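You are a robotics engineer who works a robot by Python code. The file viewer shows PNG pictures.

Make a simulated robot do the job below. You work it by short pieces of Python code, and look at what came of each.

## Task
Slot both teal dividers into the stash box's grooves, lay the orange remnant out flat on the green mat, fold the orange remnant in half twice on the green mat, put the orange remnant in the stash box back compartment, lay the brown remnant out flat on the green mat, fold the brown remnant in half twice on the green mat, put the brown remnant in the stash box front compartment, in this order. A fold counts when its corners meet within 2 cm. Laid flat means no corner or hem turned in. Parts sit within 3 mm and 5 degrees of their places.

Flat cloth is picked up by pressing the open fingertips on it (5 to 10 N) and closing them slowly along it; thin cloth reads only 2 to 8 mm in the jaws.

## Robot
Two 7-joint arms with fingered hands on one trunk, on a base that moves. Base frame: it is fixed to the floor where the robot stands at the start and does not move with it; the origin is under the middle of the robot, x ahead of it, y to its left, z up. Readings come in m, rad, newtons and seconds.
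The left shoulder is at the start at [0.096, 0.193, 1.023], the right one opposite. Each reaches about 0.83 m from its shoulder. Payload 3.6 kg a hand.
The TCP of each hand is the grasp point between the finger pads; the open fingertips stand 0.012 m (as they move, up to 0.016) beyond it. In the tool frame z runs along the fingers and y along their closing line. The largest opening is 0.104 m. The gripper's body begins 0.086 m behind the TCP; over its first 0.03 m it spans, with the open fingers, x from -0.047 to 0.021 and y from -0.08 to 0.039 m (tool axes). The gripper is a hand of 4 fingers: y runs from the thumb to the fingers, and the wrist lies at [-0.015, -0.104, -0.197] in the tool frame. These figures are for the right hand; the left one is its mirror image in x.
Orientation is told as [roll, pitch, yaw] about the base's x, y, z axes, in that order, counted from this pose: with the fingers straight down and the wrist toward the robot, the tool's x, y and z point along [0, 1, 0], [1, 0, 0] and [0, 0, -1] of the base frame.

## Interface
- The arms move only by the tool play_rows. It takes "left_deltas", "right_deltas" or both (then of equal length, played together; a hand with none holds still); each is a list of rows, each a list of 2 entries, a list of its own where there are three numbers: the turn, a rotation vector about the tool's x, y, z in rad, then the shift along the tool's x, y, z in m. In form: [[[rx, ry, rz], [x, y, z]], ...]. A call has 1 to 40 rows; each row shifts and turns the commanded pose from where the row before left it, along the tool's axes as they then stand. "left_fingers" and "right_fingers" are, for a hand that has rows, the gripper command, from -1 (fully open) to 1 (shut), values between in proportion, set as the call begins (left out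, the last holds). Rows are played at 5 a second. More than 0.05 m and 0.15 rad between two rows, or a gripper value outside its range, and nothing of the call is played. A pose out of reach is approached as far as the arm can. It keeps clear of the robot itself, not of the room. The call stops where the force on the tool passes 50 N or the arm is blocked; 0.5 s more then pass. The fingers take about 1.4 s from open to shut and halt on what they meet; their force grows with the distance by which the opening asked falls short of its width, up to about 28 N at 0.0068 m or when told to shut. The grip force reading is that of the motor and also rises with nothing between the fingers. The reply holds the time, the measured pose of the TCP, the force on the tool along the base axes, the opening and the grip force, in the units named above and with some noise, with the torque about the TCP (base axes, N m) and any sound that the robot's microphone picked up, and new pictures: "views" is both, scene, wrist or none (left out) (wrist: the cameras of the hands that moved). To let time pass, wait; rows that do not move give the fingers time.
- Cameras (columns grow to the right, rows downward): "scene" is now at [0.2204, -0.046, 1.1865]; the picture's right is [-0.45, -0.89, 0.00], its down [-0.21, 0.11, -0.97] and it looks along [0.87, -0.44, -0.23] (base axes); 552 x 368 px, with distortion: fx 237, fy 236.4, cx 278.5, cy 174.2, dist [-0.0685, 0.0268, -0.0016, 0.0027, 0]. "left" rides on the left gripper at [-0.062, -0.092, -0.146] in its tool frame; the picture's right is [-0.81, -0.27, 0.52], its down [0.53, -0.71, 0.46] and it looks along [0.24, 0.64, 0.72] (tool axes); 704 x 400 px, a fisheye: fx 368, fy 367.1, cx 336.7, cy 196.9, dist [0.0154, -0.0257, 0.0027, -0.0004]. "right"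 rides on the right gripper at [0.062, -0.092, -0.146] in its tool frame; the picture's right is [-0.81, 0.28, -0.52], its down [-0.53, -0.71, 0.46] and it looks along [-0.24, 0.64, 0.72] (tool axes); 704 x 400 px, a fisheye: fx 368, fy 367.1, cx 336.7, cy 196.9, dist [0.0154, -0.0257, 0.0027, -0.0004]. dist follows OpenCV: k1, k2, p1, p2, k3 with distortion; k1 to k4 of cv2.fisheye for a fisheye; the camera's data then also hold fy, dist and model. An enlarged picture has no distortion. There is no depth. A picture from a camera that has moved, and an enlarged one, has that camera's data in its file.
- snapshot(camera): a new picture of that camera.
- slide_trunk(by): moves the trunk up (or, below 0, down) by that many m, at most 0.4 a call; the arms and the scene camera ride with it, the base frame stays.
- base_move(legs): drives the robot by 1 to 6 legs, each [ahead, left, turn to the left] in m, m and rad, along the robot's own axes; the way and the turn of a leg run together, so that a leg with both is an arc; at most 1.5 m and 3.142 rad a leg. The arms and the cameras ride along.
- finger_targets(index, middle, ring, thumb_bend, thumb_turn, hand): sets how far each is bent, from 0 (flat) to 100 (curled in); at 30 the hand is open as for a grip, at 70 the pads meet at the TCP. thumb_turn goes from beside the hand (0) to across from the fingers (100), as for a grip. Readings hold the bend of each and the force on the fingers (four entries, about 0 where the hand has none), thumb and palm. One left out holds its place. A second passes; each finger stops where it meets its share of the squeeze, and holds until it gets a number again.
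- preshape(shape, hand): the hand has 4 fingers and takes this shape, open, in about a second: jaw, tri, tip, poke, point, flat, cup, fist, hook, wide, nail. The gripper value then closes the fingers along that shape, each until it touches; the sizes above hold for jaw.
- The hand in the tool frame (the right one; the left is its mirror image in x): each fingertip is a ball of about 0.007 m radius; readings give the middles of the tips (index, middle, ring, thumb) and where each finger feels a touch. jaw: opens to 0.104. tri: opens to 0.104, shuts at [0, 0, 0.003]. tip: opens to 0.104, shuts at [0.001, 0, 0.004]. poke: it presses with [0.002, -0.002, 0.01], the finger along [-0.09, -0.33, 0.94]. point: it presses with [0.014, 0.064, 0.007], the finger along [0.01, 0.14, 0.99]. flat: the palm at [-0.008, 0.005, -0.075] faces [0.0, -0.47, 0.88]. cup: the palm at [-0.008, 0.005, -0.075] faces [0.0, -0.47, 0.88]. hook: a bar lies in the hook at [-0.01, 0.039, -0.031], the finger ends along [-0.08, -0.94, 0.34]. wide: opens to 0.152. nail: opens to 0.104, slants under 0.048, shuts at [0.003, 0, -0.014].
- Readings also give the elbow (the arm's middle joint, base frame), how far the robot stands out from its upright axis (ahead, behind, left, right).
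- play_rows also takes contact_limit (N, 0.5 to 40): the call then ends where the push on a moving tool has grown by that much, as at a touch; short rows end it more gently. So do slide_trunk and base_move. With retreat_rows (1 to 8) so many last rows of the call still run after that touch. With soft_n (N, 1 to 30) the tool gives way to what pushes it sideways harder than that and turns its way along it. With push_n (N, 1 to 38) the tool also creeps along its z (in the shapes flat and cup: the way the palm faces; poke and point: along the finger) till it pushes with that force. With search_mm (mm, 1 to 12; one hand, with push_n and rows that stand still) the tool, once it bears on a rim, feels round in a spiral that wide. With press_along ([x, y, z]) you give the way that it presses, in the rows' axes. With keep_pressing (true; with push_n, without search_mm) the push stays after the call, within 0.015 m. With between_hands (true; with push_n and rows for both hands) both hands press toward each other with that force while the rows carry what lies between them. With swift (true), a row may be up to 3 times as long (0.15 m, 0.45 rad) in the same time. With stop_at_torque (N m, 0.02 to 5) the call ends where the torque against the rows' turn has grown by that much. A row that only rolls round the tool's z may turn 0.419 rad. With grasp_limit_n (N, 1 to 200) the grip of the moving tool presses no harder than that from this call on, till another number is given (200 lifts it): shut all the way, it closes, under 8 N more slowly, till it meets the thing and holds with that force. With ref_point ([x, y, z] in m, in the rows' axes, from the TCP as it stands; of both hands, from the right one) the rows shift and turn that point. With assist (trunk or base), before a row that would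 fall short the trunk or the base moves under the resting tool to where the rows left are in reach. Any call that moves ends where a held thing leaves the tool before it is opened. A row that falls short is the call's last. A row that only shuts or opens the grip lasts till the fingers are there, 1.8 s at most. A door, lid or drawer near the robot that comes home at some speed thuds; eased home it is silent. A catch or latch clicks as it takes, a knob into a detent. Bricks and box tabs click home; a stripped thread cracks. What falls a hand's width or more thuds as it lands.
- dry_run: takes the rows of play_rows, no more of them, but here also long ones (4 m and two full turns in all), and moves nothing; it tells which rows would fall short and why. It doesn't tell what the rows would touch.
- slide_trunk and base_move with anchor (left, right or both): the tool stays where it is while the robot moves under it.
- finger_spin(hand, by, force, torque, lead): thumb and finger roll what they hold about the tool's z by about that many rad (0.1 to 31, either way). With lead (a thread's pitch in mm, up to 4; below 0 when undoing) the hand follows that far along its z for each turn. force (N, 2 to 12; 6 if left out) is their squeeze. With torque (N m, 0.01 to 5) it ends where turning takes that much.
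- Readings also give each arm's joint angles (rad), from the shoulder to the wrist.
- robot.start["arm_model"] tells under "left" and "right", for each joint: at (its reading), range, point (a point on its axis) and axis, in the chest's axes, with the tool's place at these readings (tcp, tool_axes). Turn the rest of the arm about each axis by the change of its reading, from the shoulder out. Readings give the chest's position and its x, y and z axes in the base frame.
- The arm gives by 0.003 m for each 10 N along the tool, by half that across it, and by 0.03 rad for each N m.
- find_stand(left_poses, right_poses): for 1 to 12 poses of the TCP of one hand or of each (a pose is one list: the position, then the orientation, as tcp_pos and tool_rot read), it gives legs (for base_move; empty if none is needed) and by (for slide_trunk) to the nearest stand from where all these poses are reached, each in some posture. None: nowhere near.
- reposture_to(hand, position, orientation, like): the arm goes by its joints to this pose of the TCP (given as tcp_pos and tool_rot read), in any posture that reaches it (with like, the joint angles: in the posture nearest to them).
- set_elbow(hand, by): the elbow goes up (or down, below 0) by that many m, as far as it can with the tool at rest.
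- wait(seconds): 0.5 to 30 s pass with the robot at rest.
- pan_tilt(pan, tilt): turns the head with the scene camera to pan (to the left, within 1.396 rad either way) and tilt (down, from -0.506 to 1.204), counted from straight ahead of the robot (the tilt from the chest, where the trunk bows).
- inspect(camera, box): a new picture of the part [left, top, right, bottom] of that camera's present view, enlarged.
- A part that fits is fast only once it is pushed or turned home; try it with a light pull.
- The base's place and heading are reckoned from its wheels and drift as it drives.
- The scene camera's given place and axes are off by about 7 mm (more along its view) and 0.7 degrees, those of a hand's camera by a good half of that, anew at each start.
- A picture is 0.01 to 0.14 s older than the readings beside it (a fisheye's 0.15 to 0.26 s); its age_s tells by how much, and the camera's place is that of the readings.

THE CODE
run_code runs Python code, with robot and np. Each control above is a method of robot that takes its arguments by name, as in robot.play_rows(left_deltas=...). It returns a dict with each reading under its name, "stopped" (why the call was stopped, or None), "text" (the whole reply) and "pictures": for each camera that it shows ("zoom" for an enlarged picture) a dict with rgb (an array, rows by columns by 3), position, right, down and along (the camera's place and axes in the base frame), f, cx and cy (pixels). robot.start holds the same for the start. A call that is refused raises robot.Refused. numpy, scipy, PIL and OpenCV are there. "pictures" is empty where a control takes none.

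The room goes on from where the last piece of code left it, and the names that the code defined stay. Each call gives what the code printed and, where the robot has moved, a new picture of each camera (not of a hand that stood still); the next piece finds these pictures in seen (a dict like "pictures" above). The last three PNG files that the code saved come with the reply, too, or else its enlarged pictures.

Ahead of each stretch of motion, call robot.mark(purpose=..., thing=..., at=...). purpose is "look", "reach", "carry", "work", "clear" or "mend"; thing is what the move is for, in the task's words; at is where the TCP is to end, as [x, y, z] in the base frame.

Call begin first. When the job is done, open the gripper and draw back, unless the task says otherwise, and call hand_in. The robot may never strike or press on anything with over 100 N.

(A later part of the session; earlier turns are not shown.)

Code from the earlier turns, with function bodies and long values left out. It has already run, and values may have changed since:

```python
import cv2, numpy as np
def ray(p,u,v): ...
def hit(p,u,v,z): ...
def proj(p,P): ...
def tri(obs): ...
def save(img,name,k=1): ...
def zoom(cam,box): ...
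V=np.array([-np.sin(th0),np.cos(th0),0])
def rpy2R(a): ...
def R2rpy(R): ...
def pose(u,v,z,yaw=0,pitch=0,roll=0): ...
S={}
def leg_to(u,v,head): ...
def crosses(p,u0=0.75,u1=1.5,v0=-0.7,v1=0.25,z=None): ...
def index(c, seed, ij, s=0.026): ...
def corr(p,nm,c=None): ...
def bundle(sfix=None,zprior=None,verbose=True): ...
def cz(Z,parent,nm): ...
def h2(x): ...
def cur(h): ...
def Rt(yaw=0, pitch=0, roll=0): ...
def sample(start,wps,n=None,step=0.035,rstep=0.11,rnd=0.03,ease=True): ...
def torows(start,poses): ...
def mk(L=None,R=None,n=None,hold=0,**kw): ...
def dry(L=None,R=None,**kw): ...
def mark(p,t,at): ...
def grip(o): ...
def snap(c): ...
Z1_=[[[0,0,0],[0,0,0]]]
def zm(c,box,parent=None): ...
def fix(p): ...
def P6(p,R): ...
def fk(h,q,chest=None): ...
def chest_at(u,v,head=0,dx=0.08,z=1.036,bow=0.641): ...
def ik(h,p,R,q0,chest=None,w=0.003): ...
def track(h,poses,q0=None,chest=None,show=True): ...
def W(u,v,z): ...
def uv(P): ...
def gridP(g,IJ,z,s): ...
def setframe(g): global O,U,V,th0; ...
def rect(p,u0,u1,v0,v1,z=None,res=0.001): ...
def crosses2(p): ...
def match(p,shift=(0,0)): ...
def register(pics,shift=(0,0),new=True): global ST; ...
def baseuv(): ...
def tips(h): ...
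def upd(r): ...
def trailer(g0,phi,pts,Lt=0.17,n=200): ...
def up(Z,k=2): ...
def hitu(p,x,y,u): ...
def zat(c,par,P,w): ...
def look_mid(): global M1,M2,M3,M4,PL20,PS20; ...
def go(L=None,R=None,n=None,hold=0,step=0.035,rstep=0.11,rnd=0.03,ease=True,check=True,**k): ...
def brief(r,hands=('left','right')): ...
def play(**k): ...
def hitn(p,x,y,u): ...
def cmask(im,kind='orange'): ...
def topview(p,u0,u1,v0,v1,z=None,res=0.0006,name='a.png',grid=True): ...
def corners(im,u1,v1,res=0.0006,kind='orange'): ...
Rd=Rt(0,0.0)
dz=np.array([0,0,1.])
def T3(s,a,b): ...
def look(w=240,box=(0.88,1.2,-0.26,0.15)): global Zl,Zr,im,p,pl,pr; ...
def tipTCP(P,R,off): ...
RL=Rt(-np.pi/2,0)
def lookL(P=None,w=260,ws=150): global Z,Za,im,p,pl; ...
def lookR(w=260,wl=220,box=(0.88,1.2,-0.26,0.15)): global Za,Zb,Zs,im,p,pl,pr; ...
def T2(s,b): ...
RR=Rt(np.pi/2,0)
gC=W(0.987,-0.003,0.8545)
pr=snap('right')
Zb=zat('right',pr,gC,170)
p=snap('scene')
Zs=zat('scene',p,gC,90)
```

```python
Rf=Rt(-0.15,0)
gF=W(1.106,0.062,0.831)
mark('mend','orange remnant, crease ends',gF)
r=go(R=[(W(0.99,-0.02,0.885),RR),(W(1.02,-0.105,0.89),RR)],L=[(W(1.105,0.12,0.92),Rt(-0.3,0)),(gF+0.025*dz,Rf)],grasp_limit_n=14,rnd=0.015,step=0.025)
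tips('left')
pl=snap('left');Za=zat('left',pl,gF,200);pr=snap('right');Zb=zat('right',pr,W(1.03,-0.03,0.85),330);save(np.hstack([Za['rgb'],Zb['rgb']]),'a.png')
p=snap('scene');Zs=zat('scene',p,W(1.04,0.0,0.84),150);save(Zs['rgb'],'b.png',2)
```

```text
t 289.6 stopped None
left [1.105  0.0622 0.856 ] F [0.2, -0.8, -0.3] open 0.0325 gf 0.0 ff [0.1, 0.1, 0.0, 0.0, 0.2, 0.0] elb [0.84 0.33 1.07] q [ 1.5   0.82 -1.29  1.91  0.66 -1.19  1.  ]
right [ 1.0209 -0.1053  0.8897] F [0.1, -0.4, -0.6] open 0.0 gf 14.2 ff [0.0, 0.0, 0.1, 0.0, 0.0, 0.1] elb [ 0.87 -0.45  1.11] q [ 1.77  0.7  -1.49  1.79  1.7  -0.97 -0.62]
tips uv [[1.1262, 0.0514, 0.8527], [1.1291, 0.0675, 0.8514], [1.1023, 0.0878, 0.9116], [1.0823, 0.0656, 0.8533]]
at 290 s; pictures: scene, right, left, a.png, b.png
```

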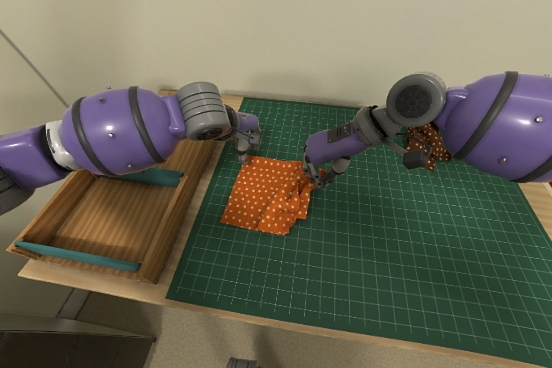

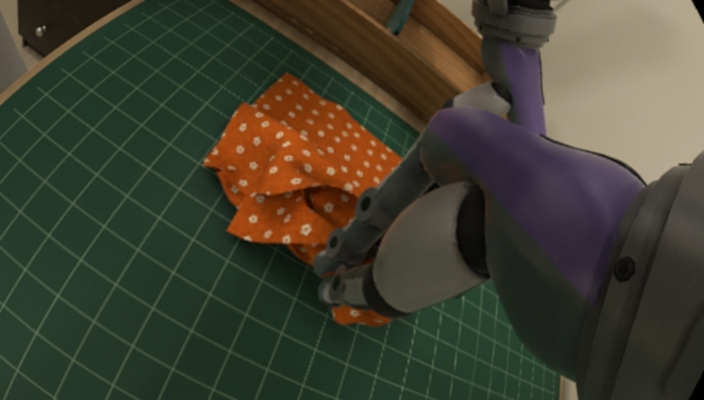

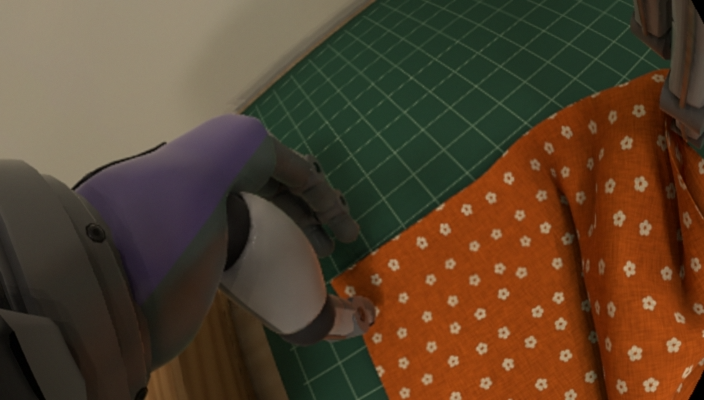

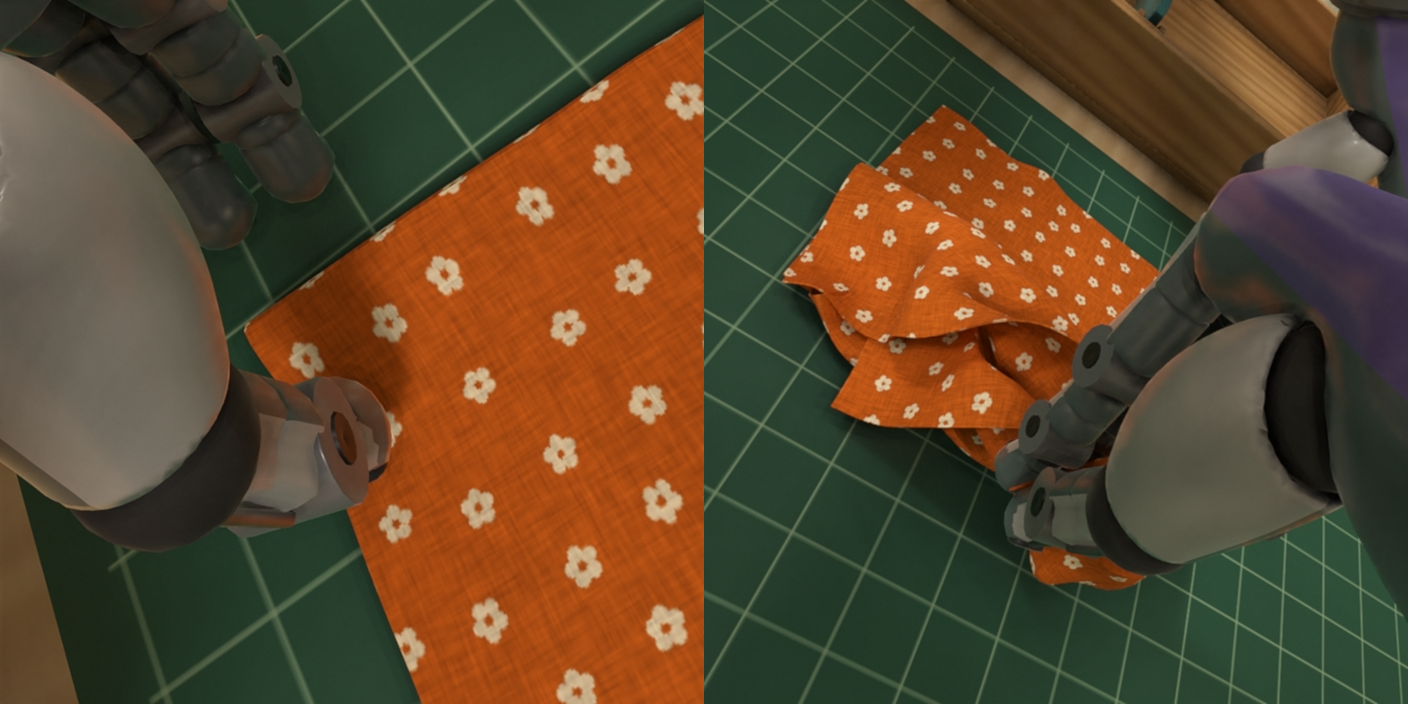

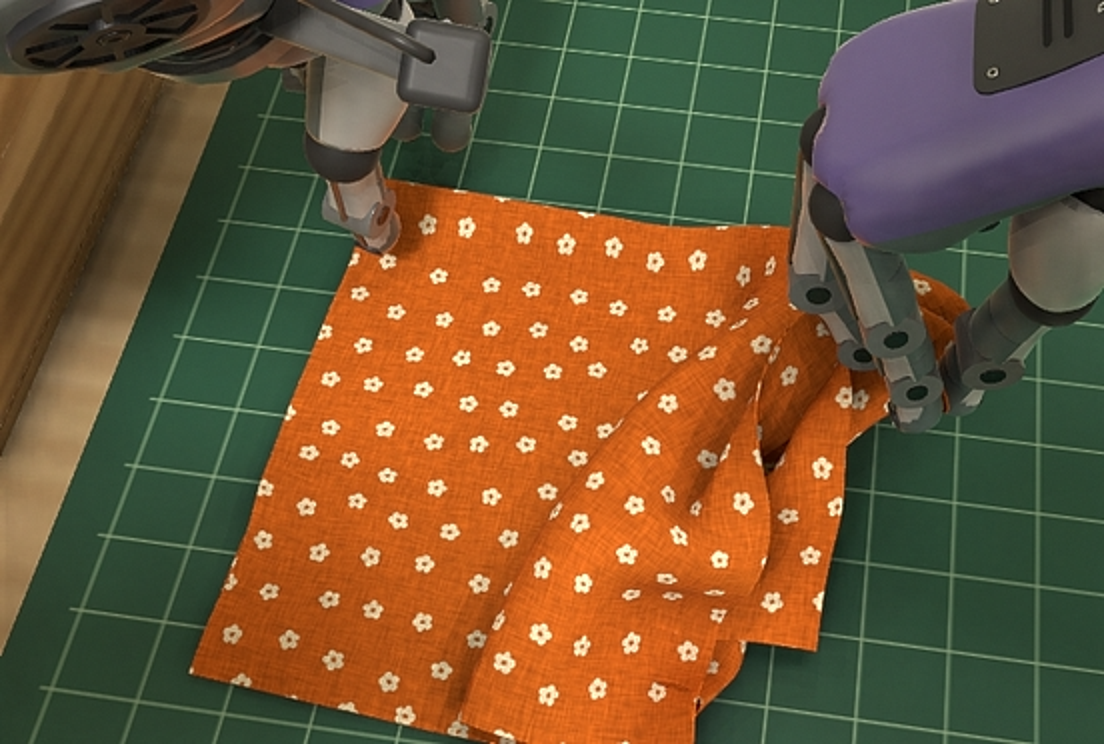

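```python
q=[uv(hit(Za,x,y,0.834)).round(4) for x,y in[(245,327),(385,230),(595,85)]];print(q)
e_=(q[1]-q[0]);e_/=np.linalg.norm(e_)
c=q[0]+e_*0.022
gF=W(c[0]-0.008,c[1]+0.001,0.830);print(uv(gF))
mark('mend','orange remnant, crease ends',gF)
r=go(L=[(gF+0.012*dz,Rf),(gF,Rf)],n=4,rnd=0.002,contact_limit=3)
r=play(left_deltas=Z1_*2,push_n=4)
r=play(left_deltas=Z1_*7,left_fingers=1,grasp_limit_n=7,push_n=4)
tips('left')
pl=snap('left');Za=zat('left',pl,gF,200);p=snap('scene');Zs=zat('scene',p,gF,70);save(Za['rgb'],'a.png');save(Zs['rgb'],'b.png',2)
```

```text
[array([1.1156, 0.0784, 0.834 ]), array([1.1134, 0.046 , 0.834 ]), array([1.1101, 0.0007, 0.834 ])]
[1.1061 0.0575 0.83  ]
t 291.6 stopped stopped in row 4 (left hand): the force on the tool changed by as much as was asked; the commanded pose now lies on the row's line, as far along as the tool got
left [1.1068 0.0583 0.8324] F [-0.7, 0.2, 1.2] open 0.0324 gf 0.1 ff [0.0, 0.1, 0.0, 0.1, 0.0, 0.0] elb [0.84 0.32 1.05] q [ 1.46  0.79 -1.3   1.86  0.61 -1.14  1.01]
t 292.1 stopped None
left [1.1069 0.0582 0.8321] F [0.3, -0.6, 3.2] open 0.0327 gf 0.0 ff [0.0, 0.0, 0.0, 0.0, 0.0, 0.1] elb [0.84 0.32 1.05] q [ 1.46  0.79 -1.3   1.86  0.61 -1.14  1.01]
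t 294.4 stopped None
left [1.1068 0.058  0.8325] F [0.1, 1.1, 4.1] open 0.0001 gf 6.9 ff [0.0, 0.0, 0.0, 0.0, 0.0, 0.1] elb [0.84 0.32 1.05] q [ 1.46  0.79 -1.3   1.86  0.61 -1.14  1.01]
tips uv [[1.1079, 0.0487, 0.8288], [1.1109, 0.066, 0.8288], [1.1041, 0.0839, 0.8928], [1.0936, 0.0599, 0.8294]]
at 294 s; pictures: scene, left, a.png, b.png
```

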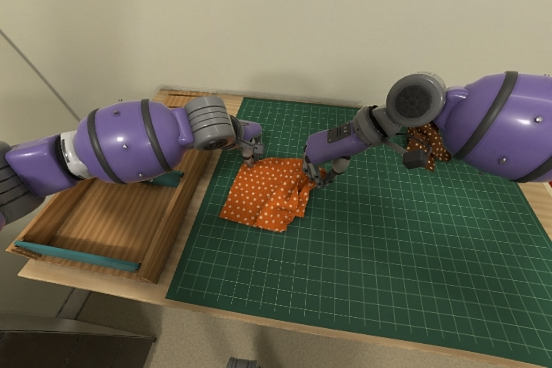

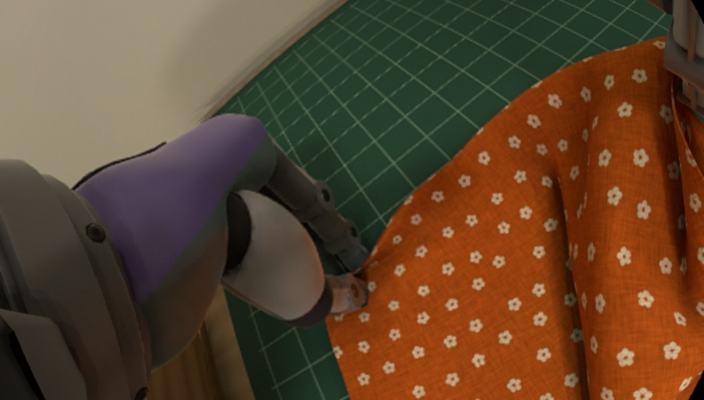

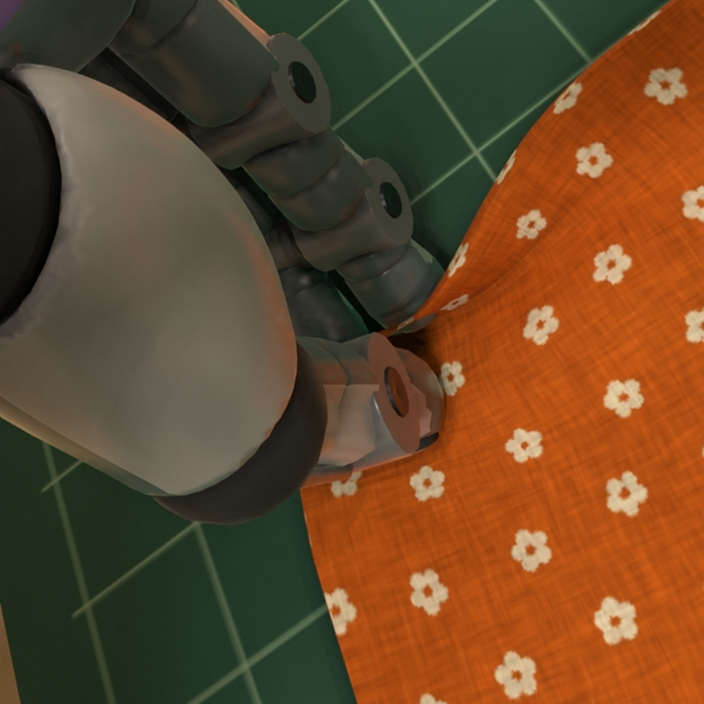

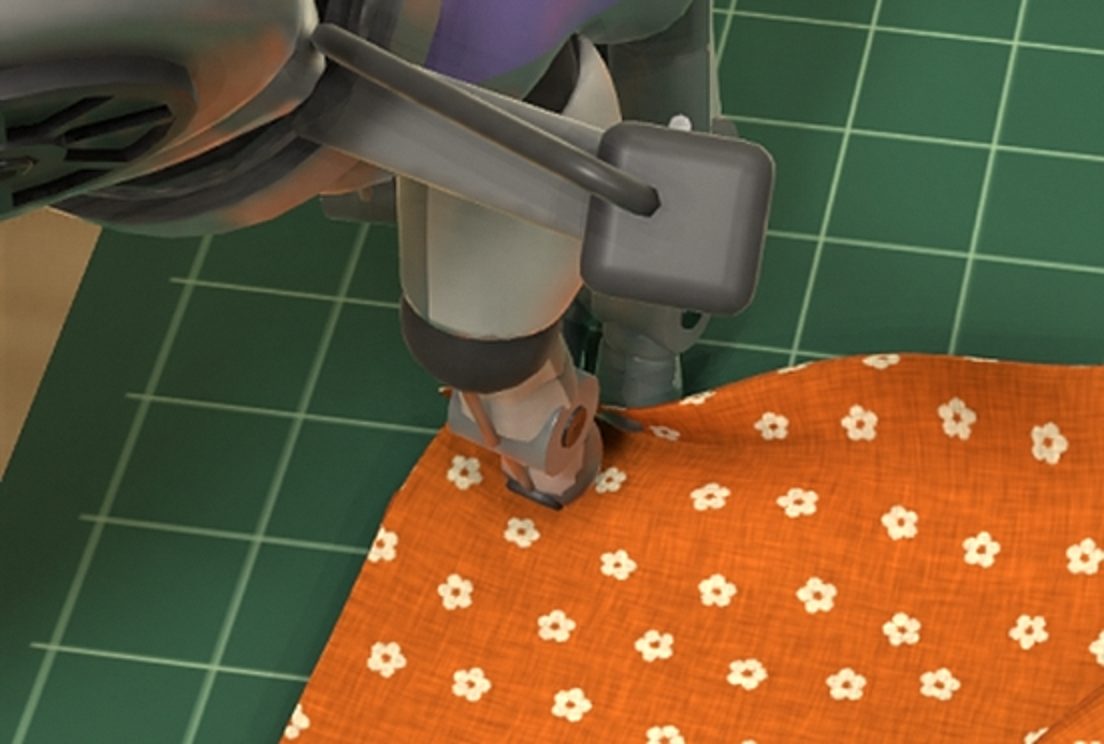

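```python
mark('mend','orange remnant, hang from its crease',W(1.175,0.04,1.04))
r=go(L=[(W(1.108,0.06,0.86),Rf),(W(1.145,0.07,0.95),Rt(-1.0,0)),(W(1.175,0.04,1.04),RL)],R=[(W(1.01,-0.10,0.91),RR),(W(0.975,-0.04,0.97),RR),(W(0.945,0.04,1.04),RR)],grasp_limit_n=14,rnd=0.02,step=0.025,hold=2)
tips('left');tips('right');print(S['left_mean force'],S['right_mean force'])
pl=snap('left');Za=zat('left',pl,W(1.06,0.04,0.95),380);pr=snap('right');Zb=zat('right',pr,W(1.06,0.04,0.95),380);save(np.hstack([Za['rgb'],Zb['rgb']]),'a.png')
p=snap('scene');Zs=zat('scene',p,W(1.04,0.04,0.93),240);save(Zs['rgb'],'b.png',2)
```

```text
t 298.6 stopped None
left [1.1747 0.0387 1.0375] F [0.4, 0.5, -0.1] open 0.0001 gf 14.3 ff [0.0, 0.1, 0.0, 0.1, 0.0, 0.1] elb [0.92 0.23 1.17] q [ 1.95  0.45 -1.11  0.92  1.82 -1.56 -1.07]
right [0.944  0.0394 1.0405] F [-0.8, -0.1, 0.6] open 0.0 gf 13.9 ff [0.0, 0.1, 0.0, 0.1, 0.1, 0.0] elb [ 0.93 -0.35  1.19] q [ 2.07  0.36 -1.41  1.92  1.66 -1.07 -0.02]
tips uv [[1.1655, 0.0345, 1.0335], [1.1873, 0.0416, 1.0364], [1.2009, 0.0429, 1.1028], [1.1734, 0.0455, 1.0356]]
tips uv [[0.9362, 0.0394, 1.0373], [0.9521, 0.0426, 1.0351], [0.9693, 0.0355, 1.1064], [0.9456, 0.0305, 1.0372]]
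[0.28, 0.12, -0.05] [0.3, 0.15, -0.08]
at 300 s; pictures: scene, right, left, a.png, b.png
```

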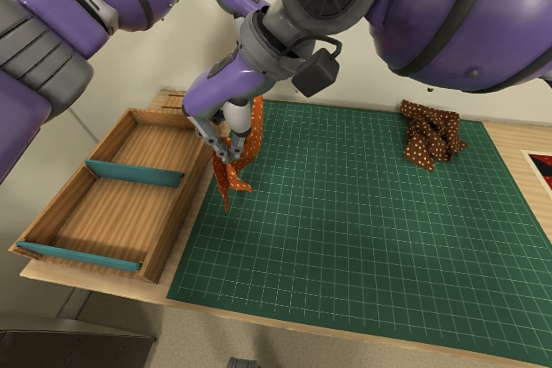

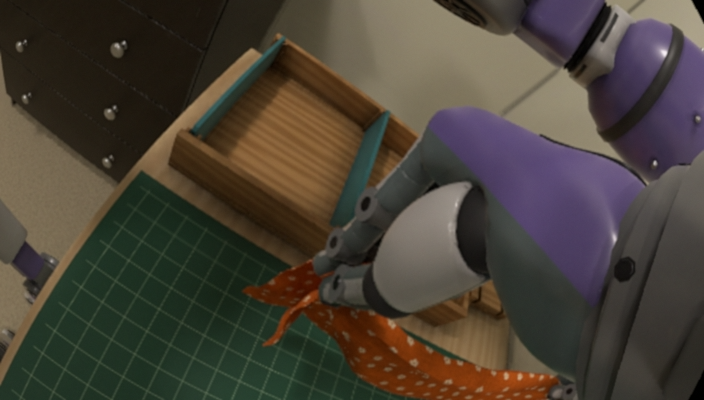

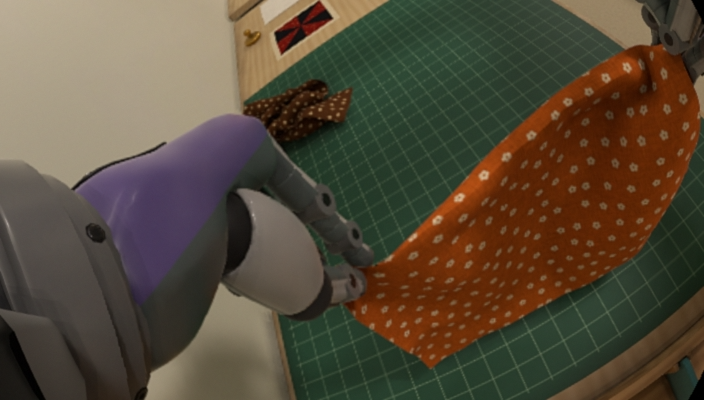

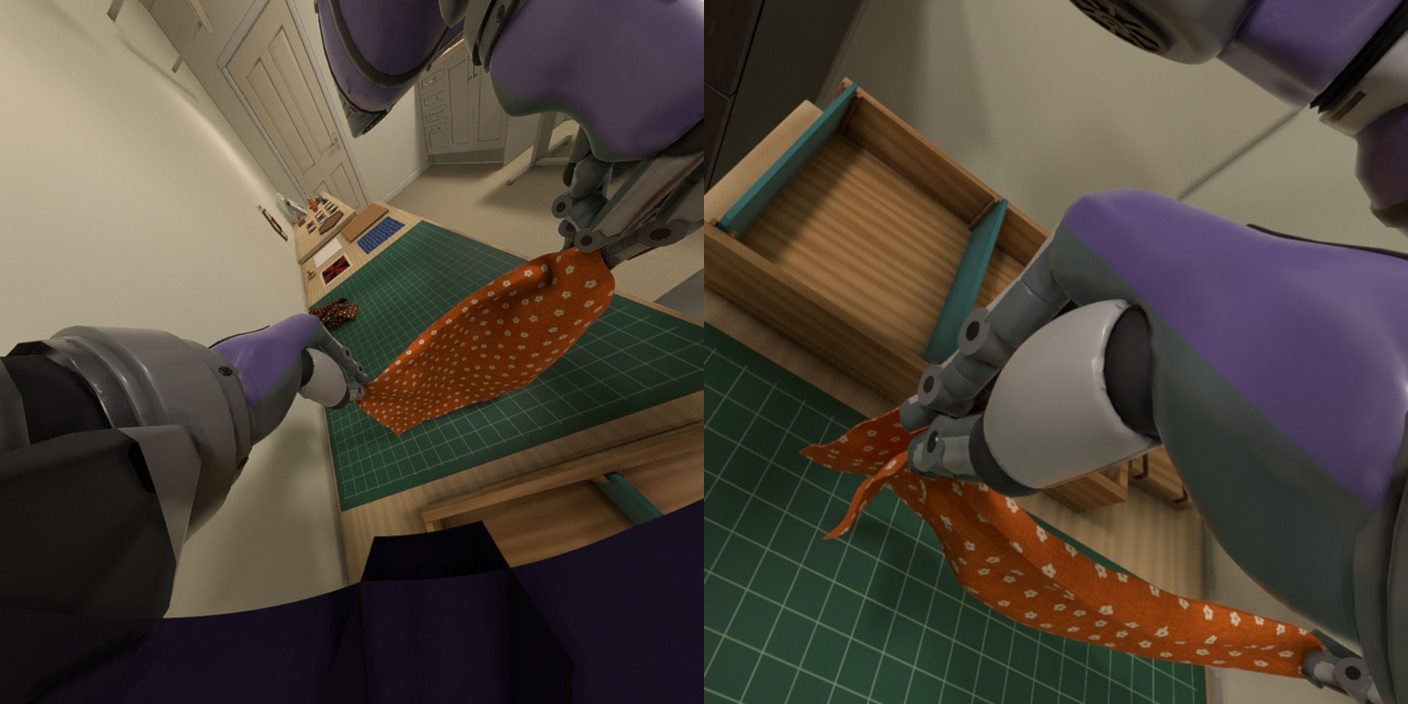

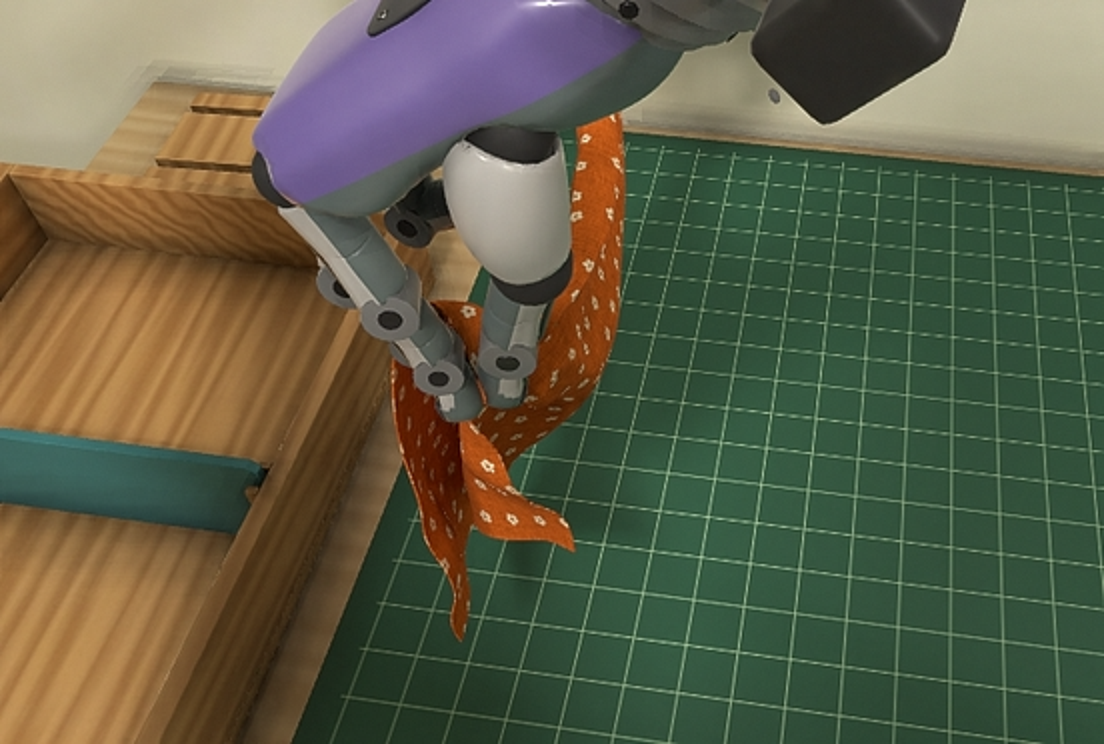

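```python
RRp=Rt(np.pi/2,-0.45)
dry(L=[(W(1.18,0.075,1.03),RL),(W(1.18,0.06,0.98),RL),(W(1.18,-0.10,0.86),RL),(W(1.18,-0.19,0.84),RL)],R=[(W(0.925,0.075,1.03),RRp),(W(0.925,0.06,0.98),RRp),(W(0.925,-0.10,0.86),RRp),(W(0.925,-0.19,0.845),RRp)])
mark('mend','orange remnant, hang from its crease',W(1.18,0.055,1.03))
r=go(L=[(W(1.18,0.055,1.03),RL)],R=[(W(0.935,0.055,1.03),RRp)],hold=3)
print(S['left_mean force'],S['right_mean force'])
def look3(P,ws=240,wl=300,wr=300):
    global pl,pr,p,Za,Zb,Zs
    pl=snap('left');Za=zat('left',pl,P,wl);pr=snap('right');Zb=zat('right',pr,P,wr);save(np.hstack([Za['rgb'],Zb['rgb']]),'a.png')
    p=snap('scene');Zs=zat('scene',p,P,ws);save(Zs['rgb'],'b.png',2)
look3(W(1.02,0.055,0.95))
```

```text
left hand would fall short: row 16, 17, 18 (row 16: the arm is stretched; short by 0.005 m and 0.0 rad; the last pose is in reach with the trunk moved by -0.1 m; with assist the robot looks for a place from which the rows are in reach)
left fingertips at the last pose, as now bent (base frame): [[0.879, -0.796, 0.837], [0.901, -0.802, 0.84], [0.912, -0.808, 0.907], [0.892, -0.792, 0.839]]
right fingertips at the last pose, as now bent (base frame): [[0.667, -0.658, 0.843], [0.682, -0.666, 0.84], [0.709, -0.654, 0.907], [0.67, -0.671, 0.846]]
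t 301.5 stopped None
left [1.1813 0.0561 1.0308] F [-0.9, -0.1, 0.1] open 0.0001 gf 14.0 ff [0.0, 0.1, 0.0, 0.0, 0.1, 0.0] elb [0.92 0.23 1.17] q [ 1.94  0.46 -1.1   0.87  1.82 -1.57 -1.14]
right [0.9363 0.0547 1.0303] F [0.9, 0.4, -0.5] open 0.0 gf 14.0 ff [0.1, 0.1, 0.0, 0.0, 0.1, 0.0] elb [ 0.93 -0.24  1.24] q [ 2.22  0.01 -1.53  1.63  1.74 -1.41  0.05]
[-0.7, 0.35, -0.31] [0.91, -0.73, -0.18]
at 302 s; pictures: scene, right, left, a.png, b.png
```

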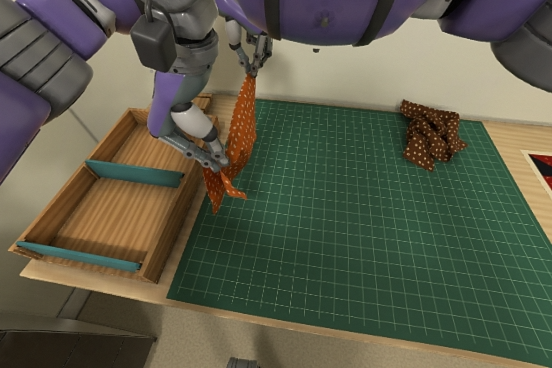

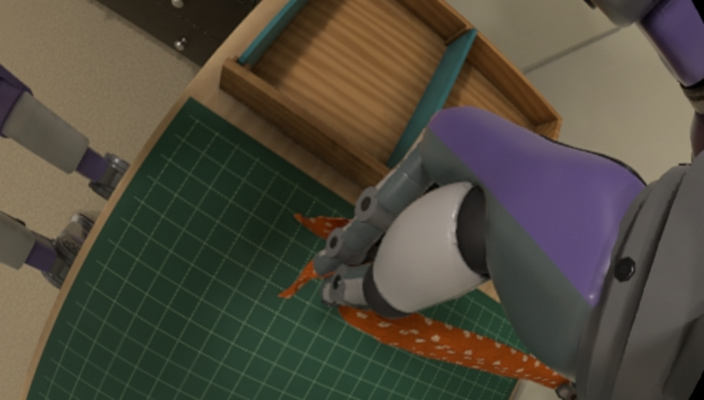

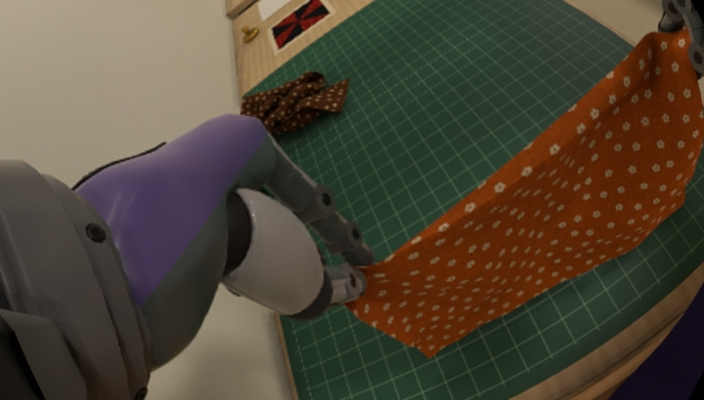

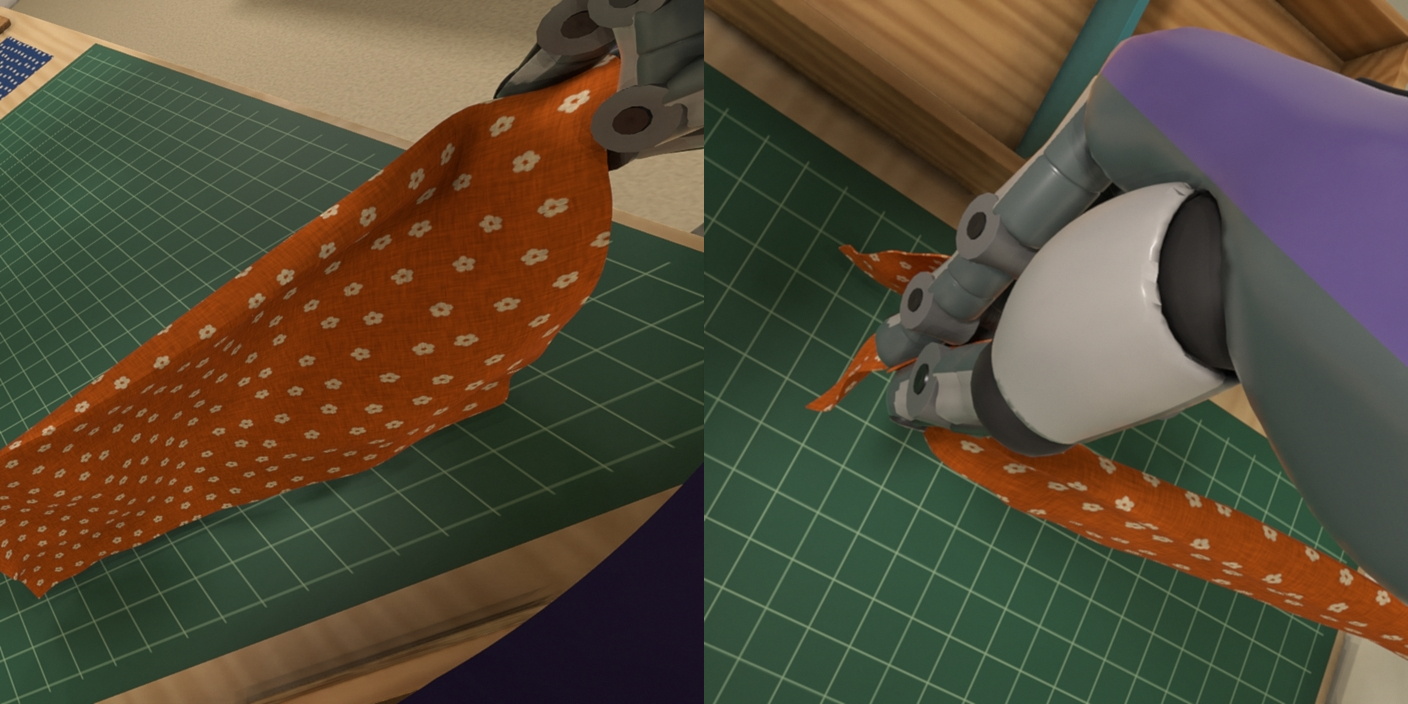

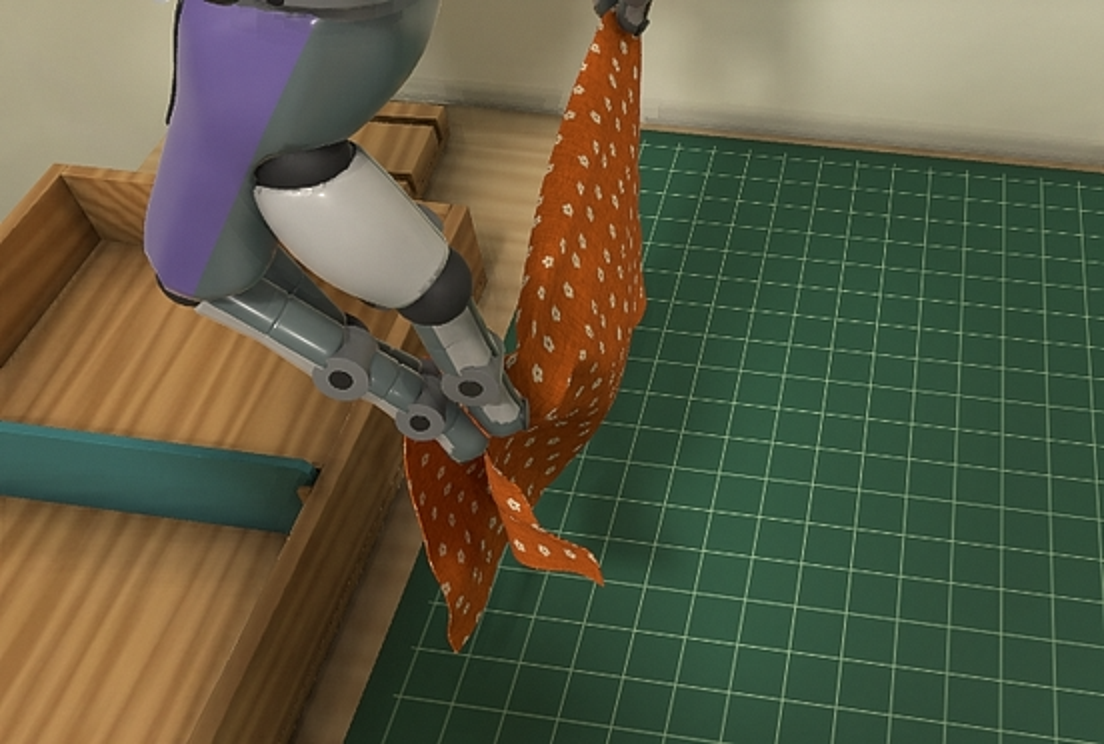

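```python
RLp=Rt(-np.pi/2,0.0);RRp2=Rt(np.pi/2,-0.6)
uL,uR=1.162,0.917
prof=[(0.085,1.01),(0.035,0.975),(-0.10,0.875),(-0.185,0.85)]
Lw=[(W(uL,v,z-(0.008 if i==3 else 0)),RLp) for i,(v,z) in enumerate(prof)];Rw=[(W(uR,v,z+(0.004 if i==3 else 0)),RRp if i<2 else RRp2) for i,(v,z) in enumerate(prof)]
dry(L=Lw,R=Rw)
```

```text
every row is in reach
left fingertips at the last pose, as now bent (base frame): [[0.865, -0.782, 0.838], [0.887, -0.788, 0.841], [0.898, -0.794, 0.908], [0.878, -0.778, 0.84]]
right fingertips at the last pose, as now bent (base frame): [[0.662, -0.648, 0.85], [0.677, -0.657, 0.847], [0.709, -0.637, 0.91], [0.665, -0.66, 0.855]]
at 302 s; pictures: scene
```

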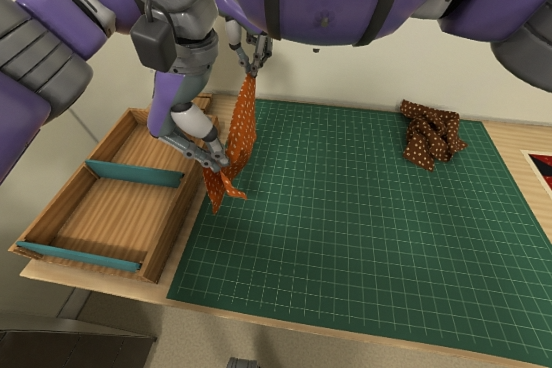

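```python
mark('mend','orange remnant, lay down folded once',Lw[-1][0])
r=go(L=Lw,R=Rw,step=0.025,rnd=0.02,hold=2)
print(S['left_mean force'],S['right_mean force'])
look3(W(1.03,-0.10,0.83),200,330,330)
```

```text
t 306.6 stopped None
left [ 1.1614 -0.1859  0.8418] F [-1.5, 1.3, 1.2] open 0.0001 gf 14.0 ff [0.1, 0.0, 0.0, 0.0, 0.1, 0.0] elb [0.92 0.05 1.09] q [ 1.73 -0.13 -1.27  0.44  1.73 -1.12 -1.19]
right [ 0.9161 -0.1848  0.8529] F [1.2, -1.6, 0.1] open 0.0 gf 14.1 ff [0.0, 0.1, 0.0, 0.1, 0.1, 0.0] elb [ 0.89 -0.43  1.17] q [ 2.06  0.64 -1.95  2.15  1.37 -1.2  -0.04]
[-0.67, 0.71, 0.59] [0.93, -0.42, -0.35]
at 307 s; pictures: scene, right, left, a.png, b.png
```

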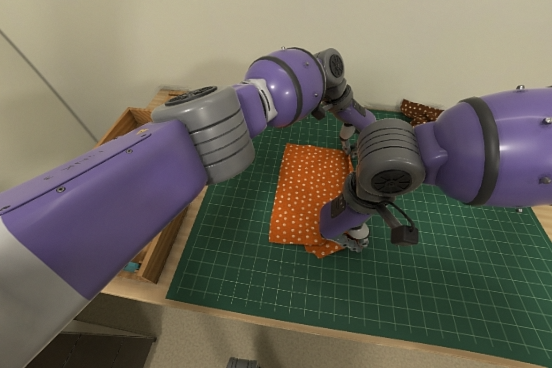

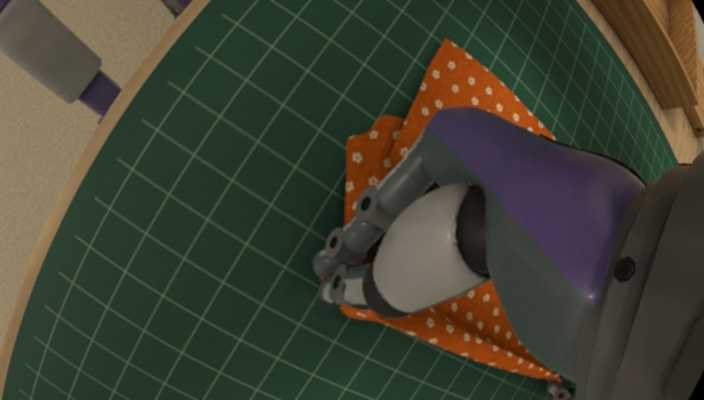

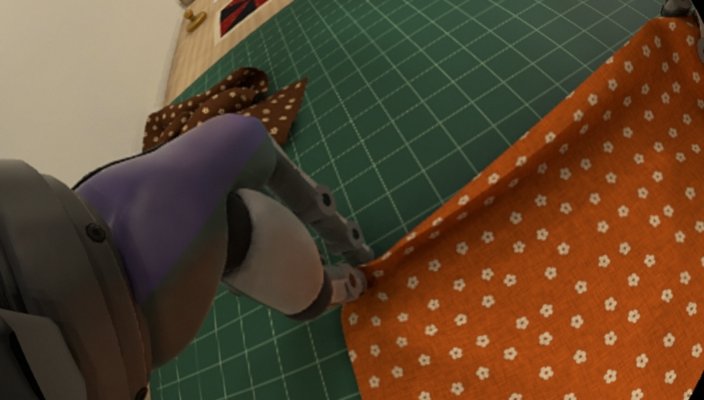

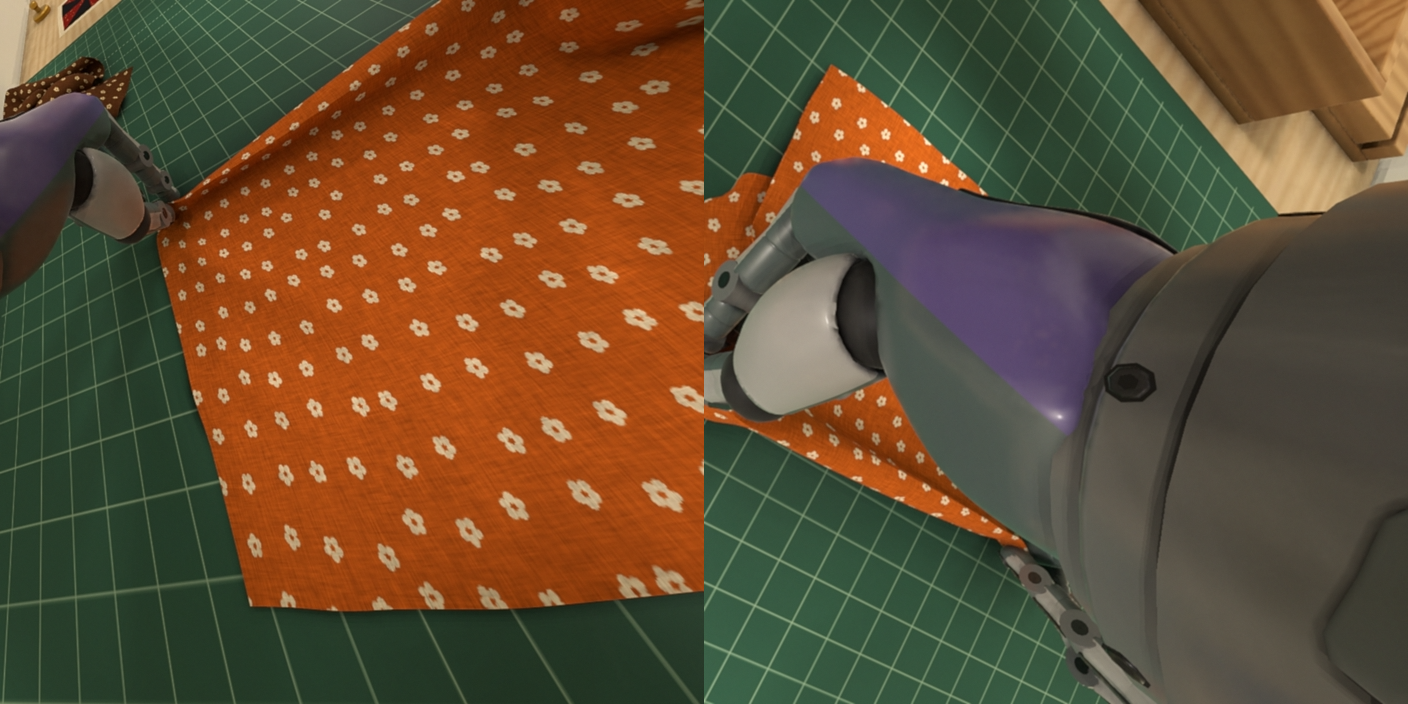

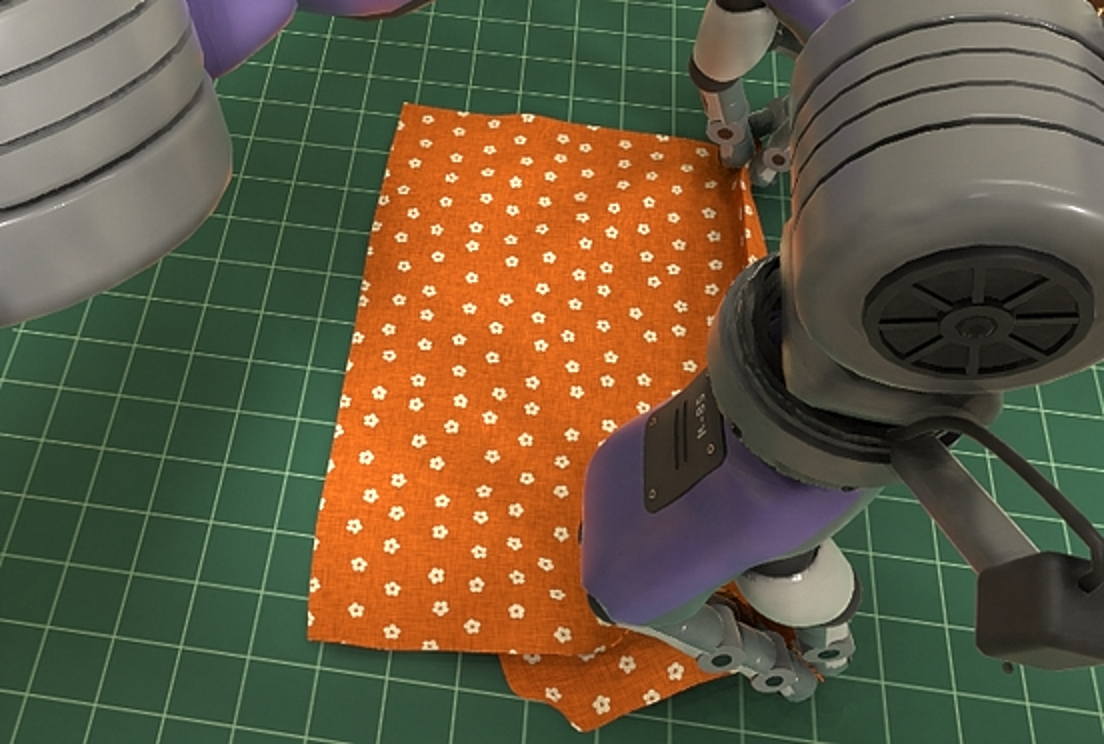

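```python
mark('mend','orange remnant, crease end',W(0.925,-0.19,0.875))
r=go(R=[(W(0.919,-0.183,0.845),RRp2)],n=2,right_fingers=grip(0.034),hold=1)
r=go(R=[(W(0.92,-0.19,0.865),Rt(np.pi/2,-0.3)),(W(0.925,-0.195,0.872),RR)],rnd=0.005)
tips('right')
look3(W(0.93,-0.17,0.83),110,200,250)
```

```text
t 307.7 stopped None
right [ 0.9187 -0.1823  0.8447] F [-1.0, 0.0, -0.4] open 0.0343 gf 0.0 ff [0.0, 0.1, 0.0, 0.0, 0.0, 0.0] elb [ 0.89 -0.43  1.17] q [ 2.04  0.62 -1.96  2.12  1.35 -1.19 -0.04]
t 309.5 stopped None
right [ 0.9258 -0.1944  0.8717] F [0.5, 0.3, 0.3] open 0.0352 gf 0.1 ff [0.0, 0.0, 0.0, 0.0, 0.0, 0.0] elb [ 0.79 -0.53  1.15] q [ 1.91  1.1  -1.8   2.16  1.72 -0.77 -0.69]
tips uv [[0.9178, -0.1699, 0.8677], [0.9351, -0.1703, 0.8678], [0.951, -0.2012, 0.9273], [0.9255, -0.2203, 0.8681]]
at 309 s; pictures: scene, right, a.png, b.png
```

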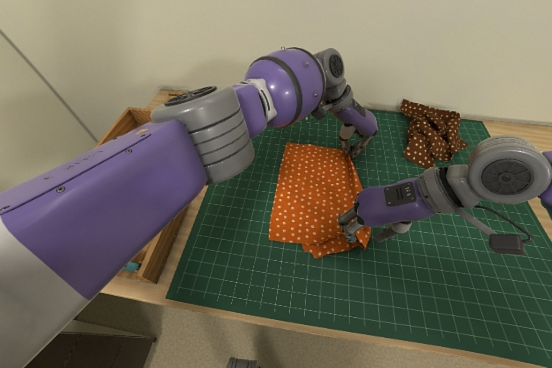

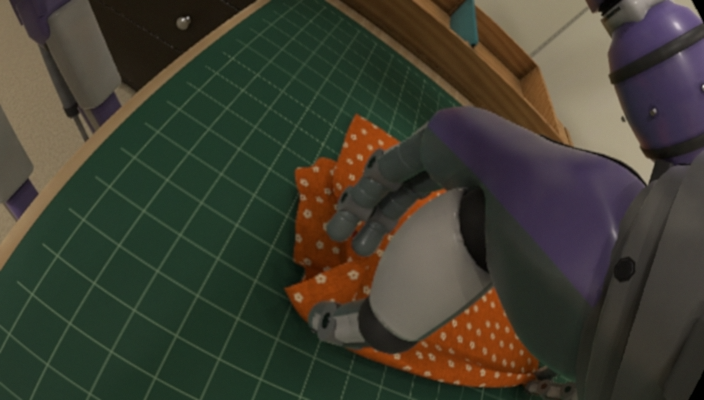

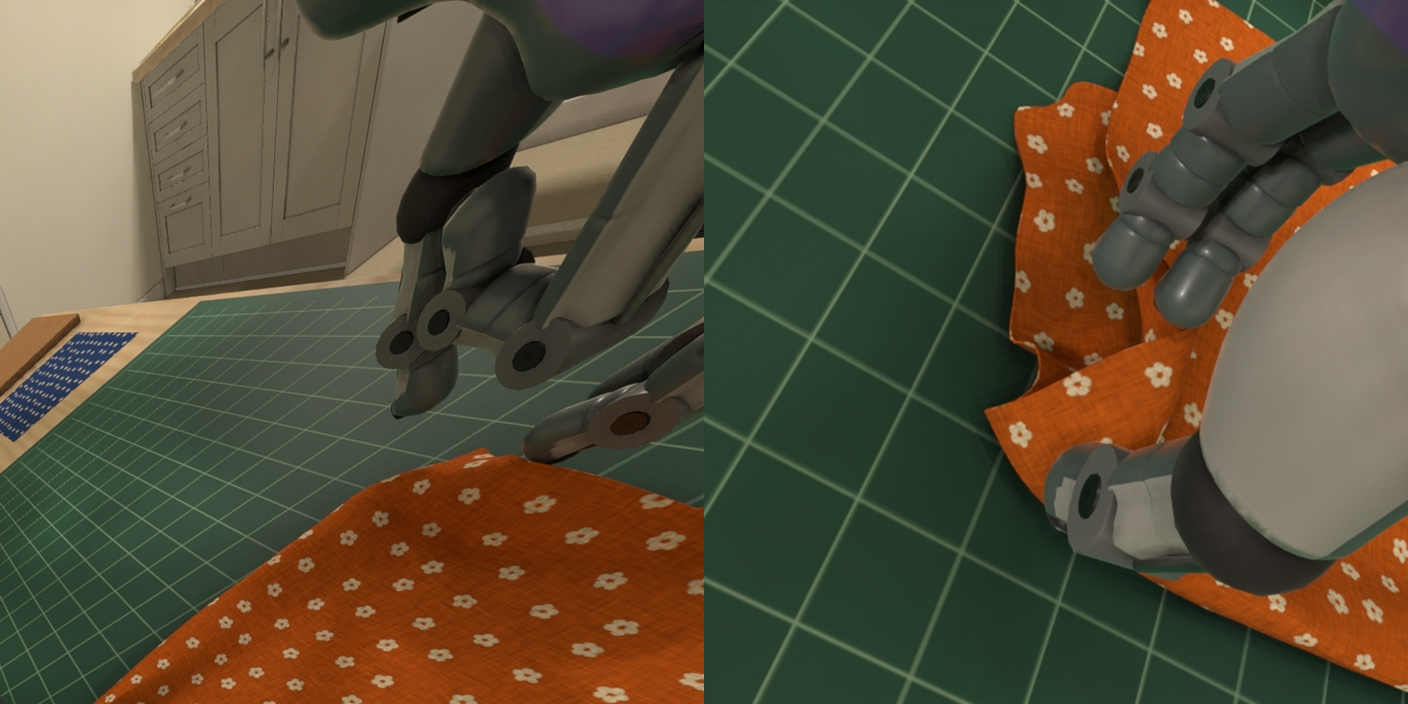

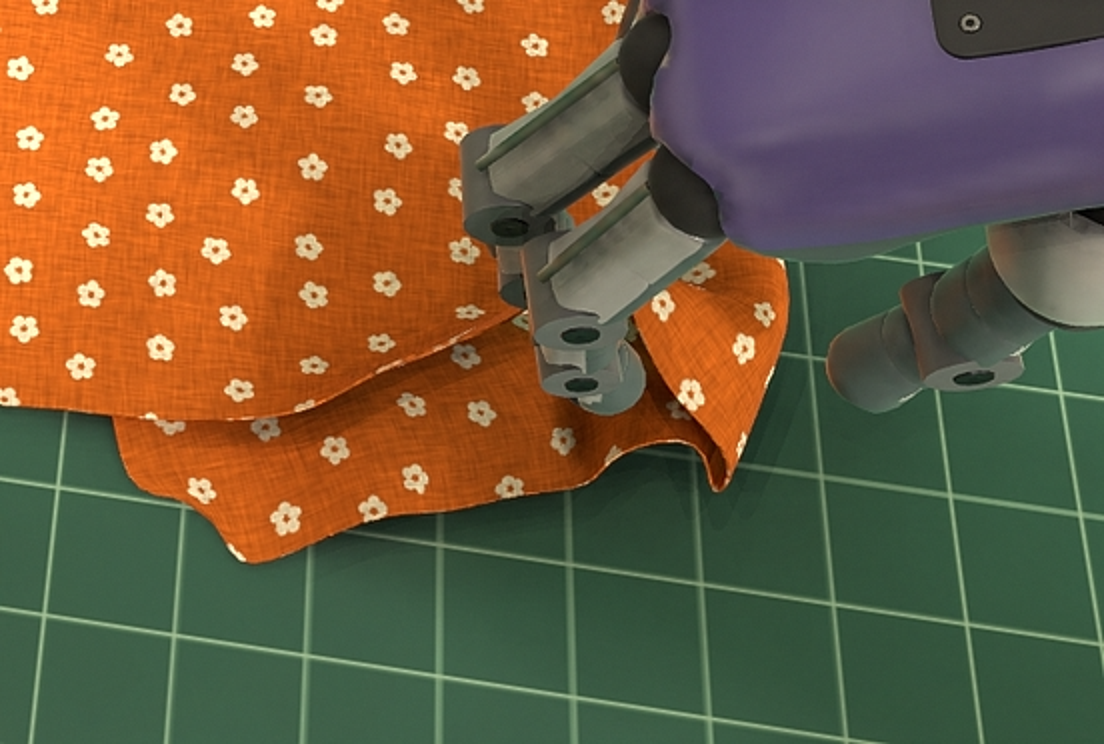

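```python
for n,s,b in[('C',(718,491),(986-704,410)),('f_a',(740,445),(1020-704,434)),('f_b',(690,394),(1076-704,384)),('f_c',(661,304),(1158-704,374))]:
    print(n,T2(s,b))
print([uv(hit(Zs,h2(x),h2(y),0.835)).round(4) for x,y in[(718,491),(770,375),(788,290),(744,347)]])
```

```text
C (array([ 0.9137, -0.2024,  0.8322]), [0.0043, 0.0043])
f_a (array([ 0.9214, -0.2058,  0.8376]), [0.0042, 0.0042])
f_b (array([ 0.9262, -0.1939,  0.8475]), [0.0041, 0.0041])
f_c (array([ 0.94 , -0.187,  0.857]), [0.0041, 0.0041])
[array([ 0.908 , -0.2015,  0.835 ]), array([ 0.9334, -0.2138,  0.835 ]), array([ 0.9525, -0.2191,  0.835 ]), array([ 0.9387, -0.2091,  0.835 ])]
at 309 s; pictures: none, as the robot has not moved
```

```python
Za=zat('left',pl,W(0.94,-0.2,0.835),110);save(Za['rgb'],'a.png')
Zb2=zat('right',pr,W(0.93,-0.2,0.835),140);save(Zb2['rgb'],'b.png')
for z in(0.822,0.83,0.84): print(z,proj(Za,hit(Zs,h2(718),h2(491),z)).round(),proj(Za,hit(Zs,h2(788),h2(285),z)).round())
```

```text
0.822 [385. 572.] [232. 627.]
0.83 [409. 550.] [249. 610.]
0.84 [444. 519.] [272. 586.]
at 309 s; pictures: a.png, b.png
```

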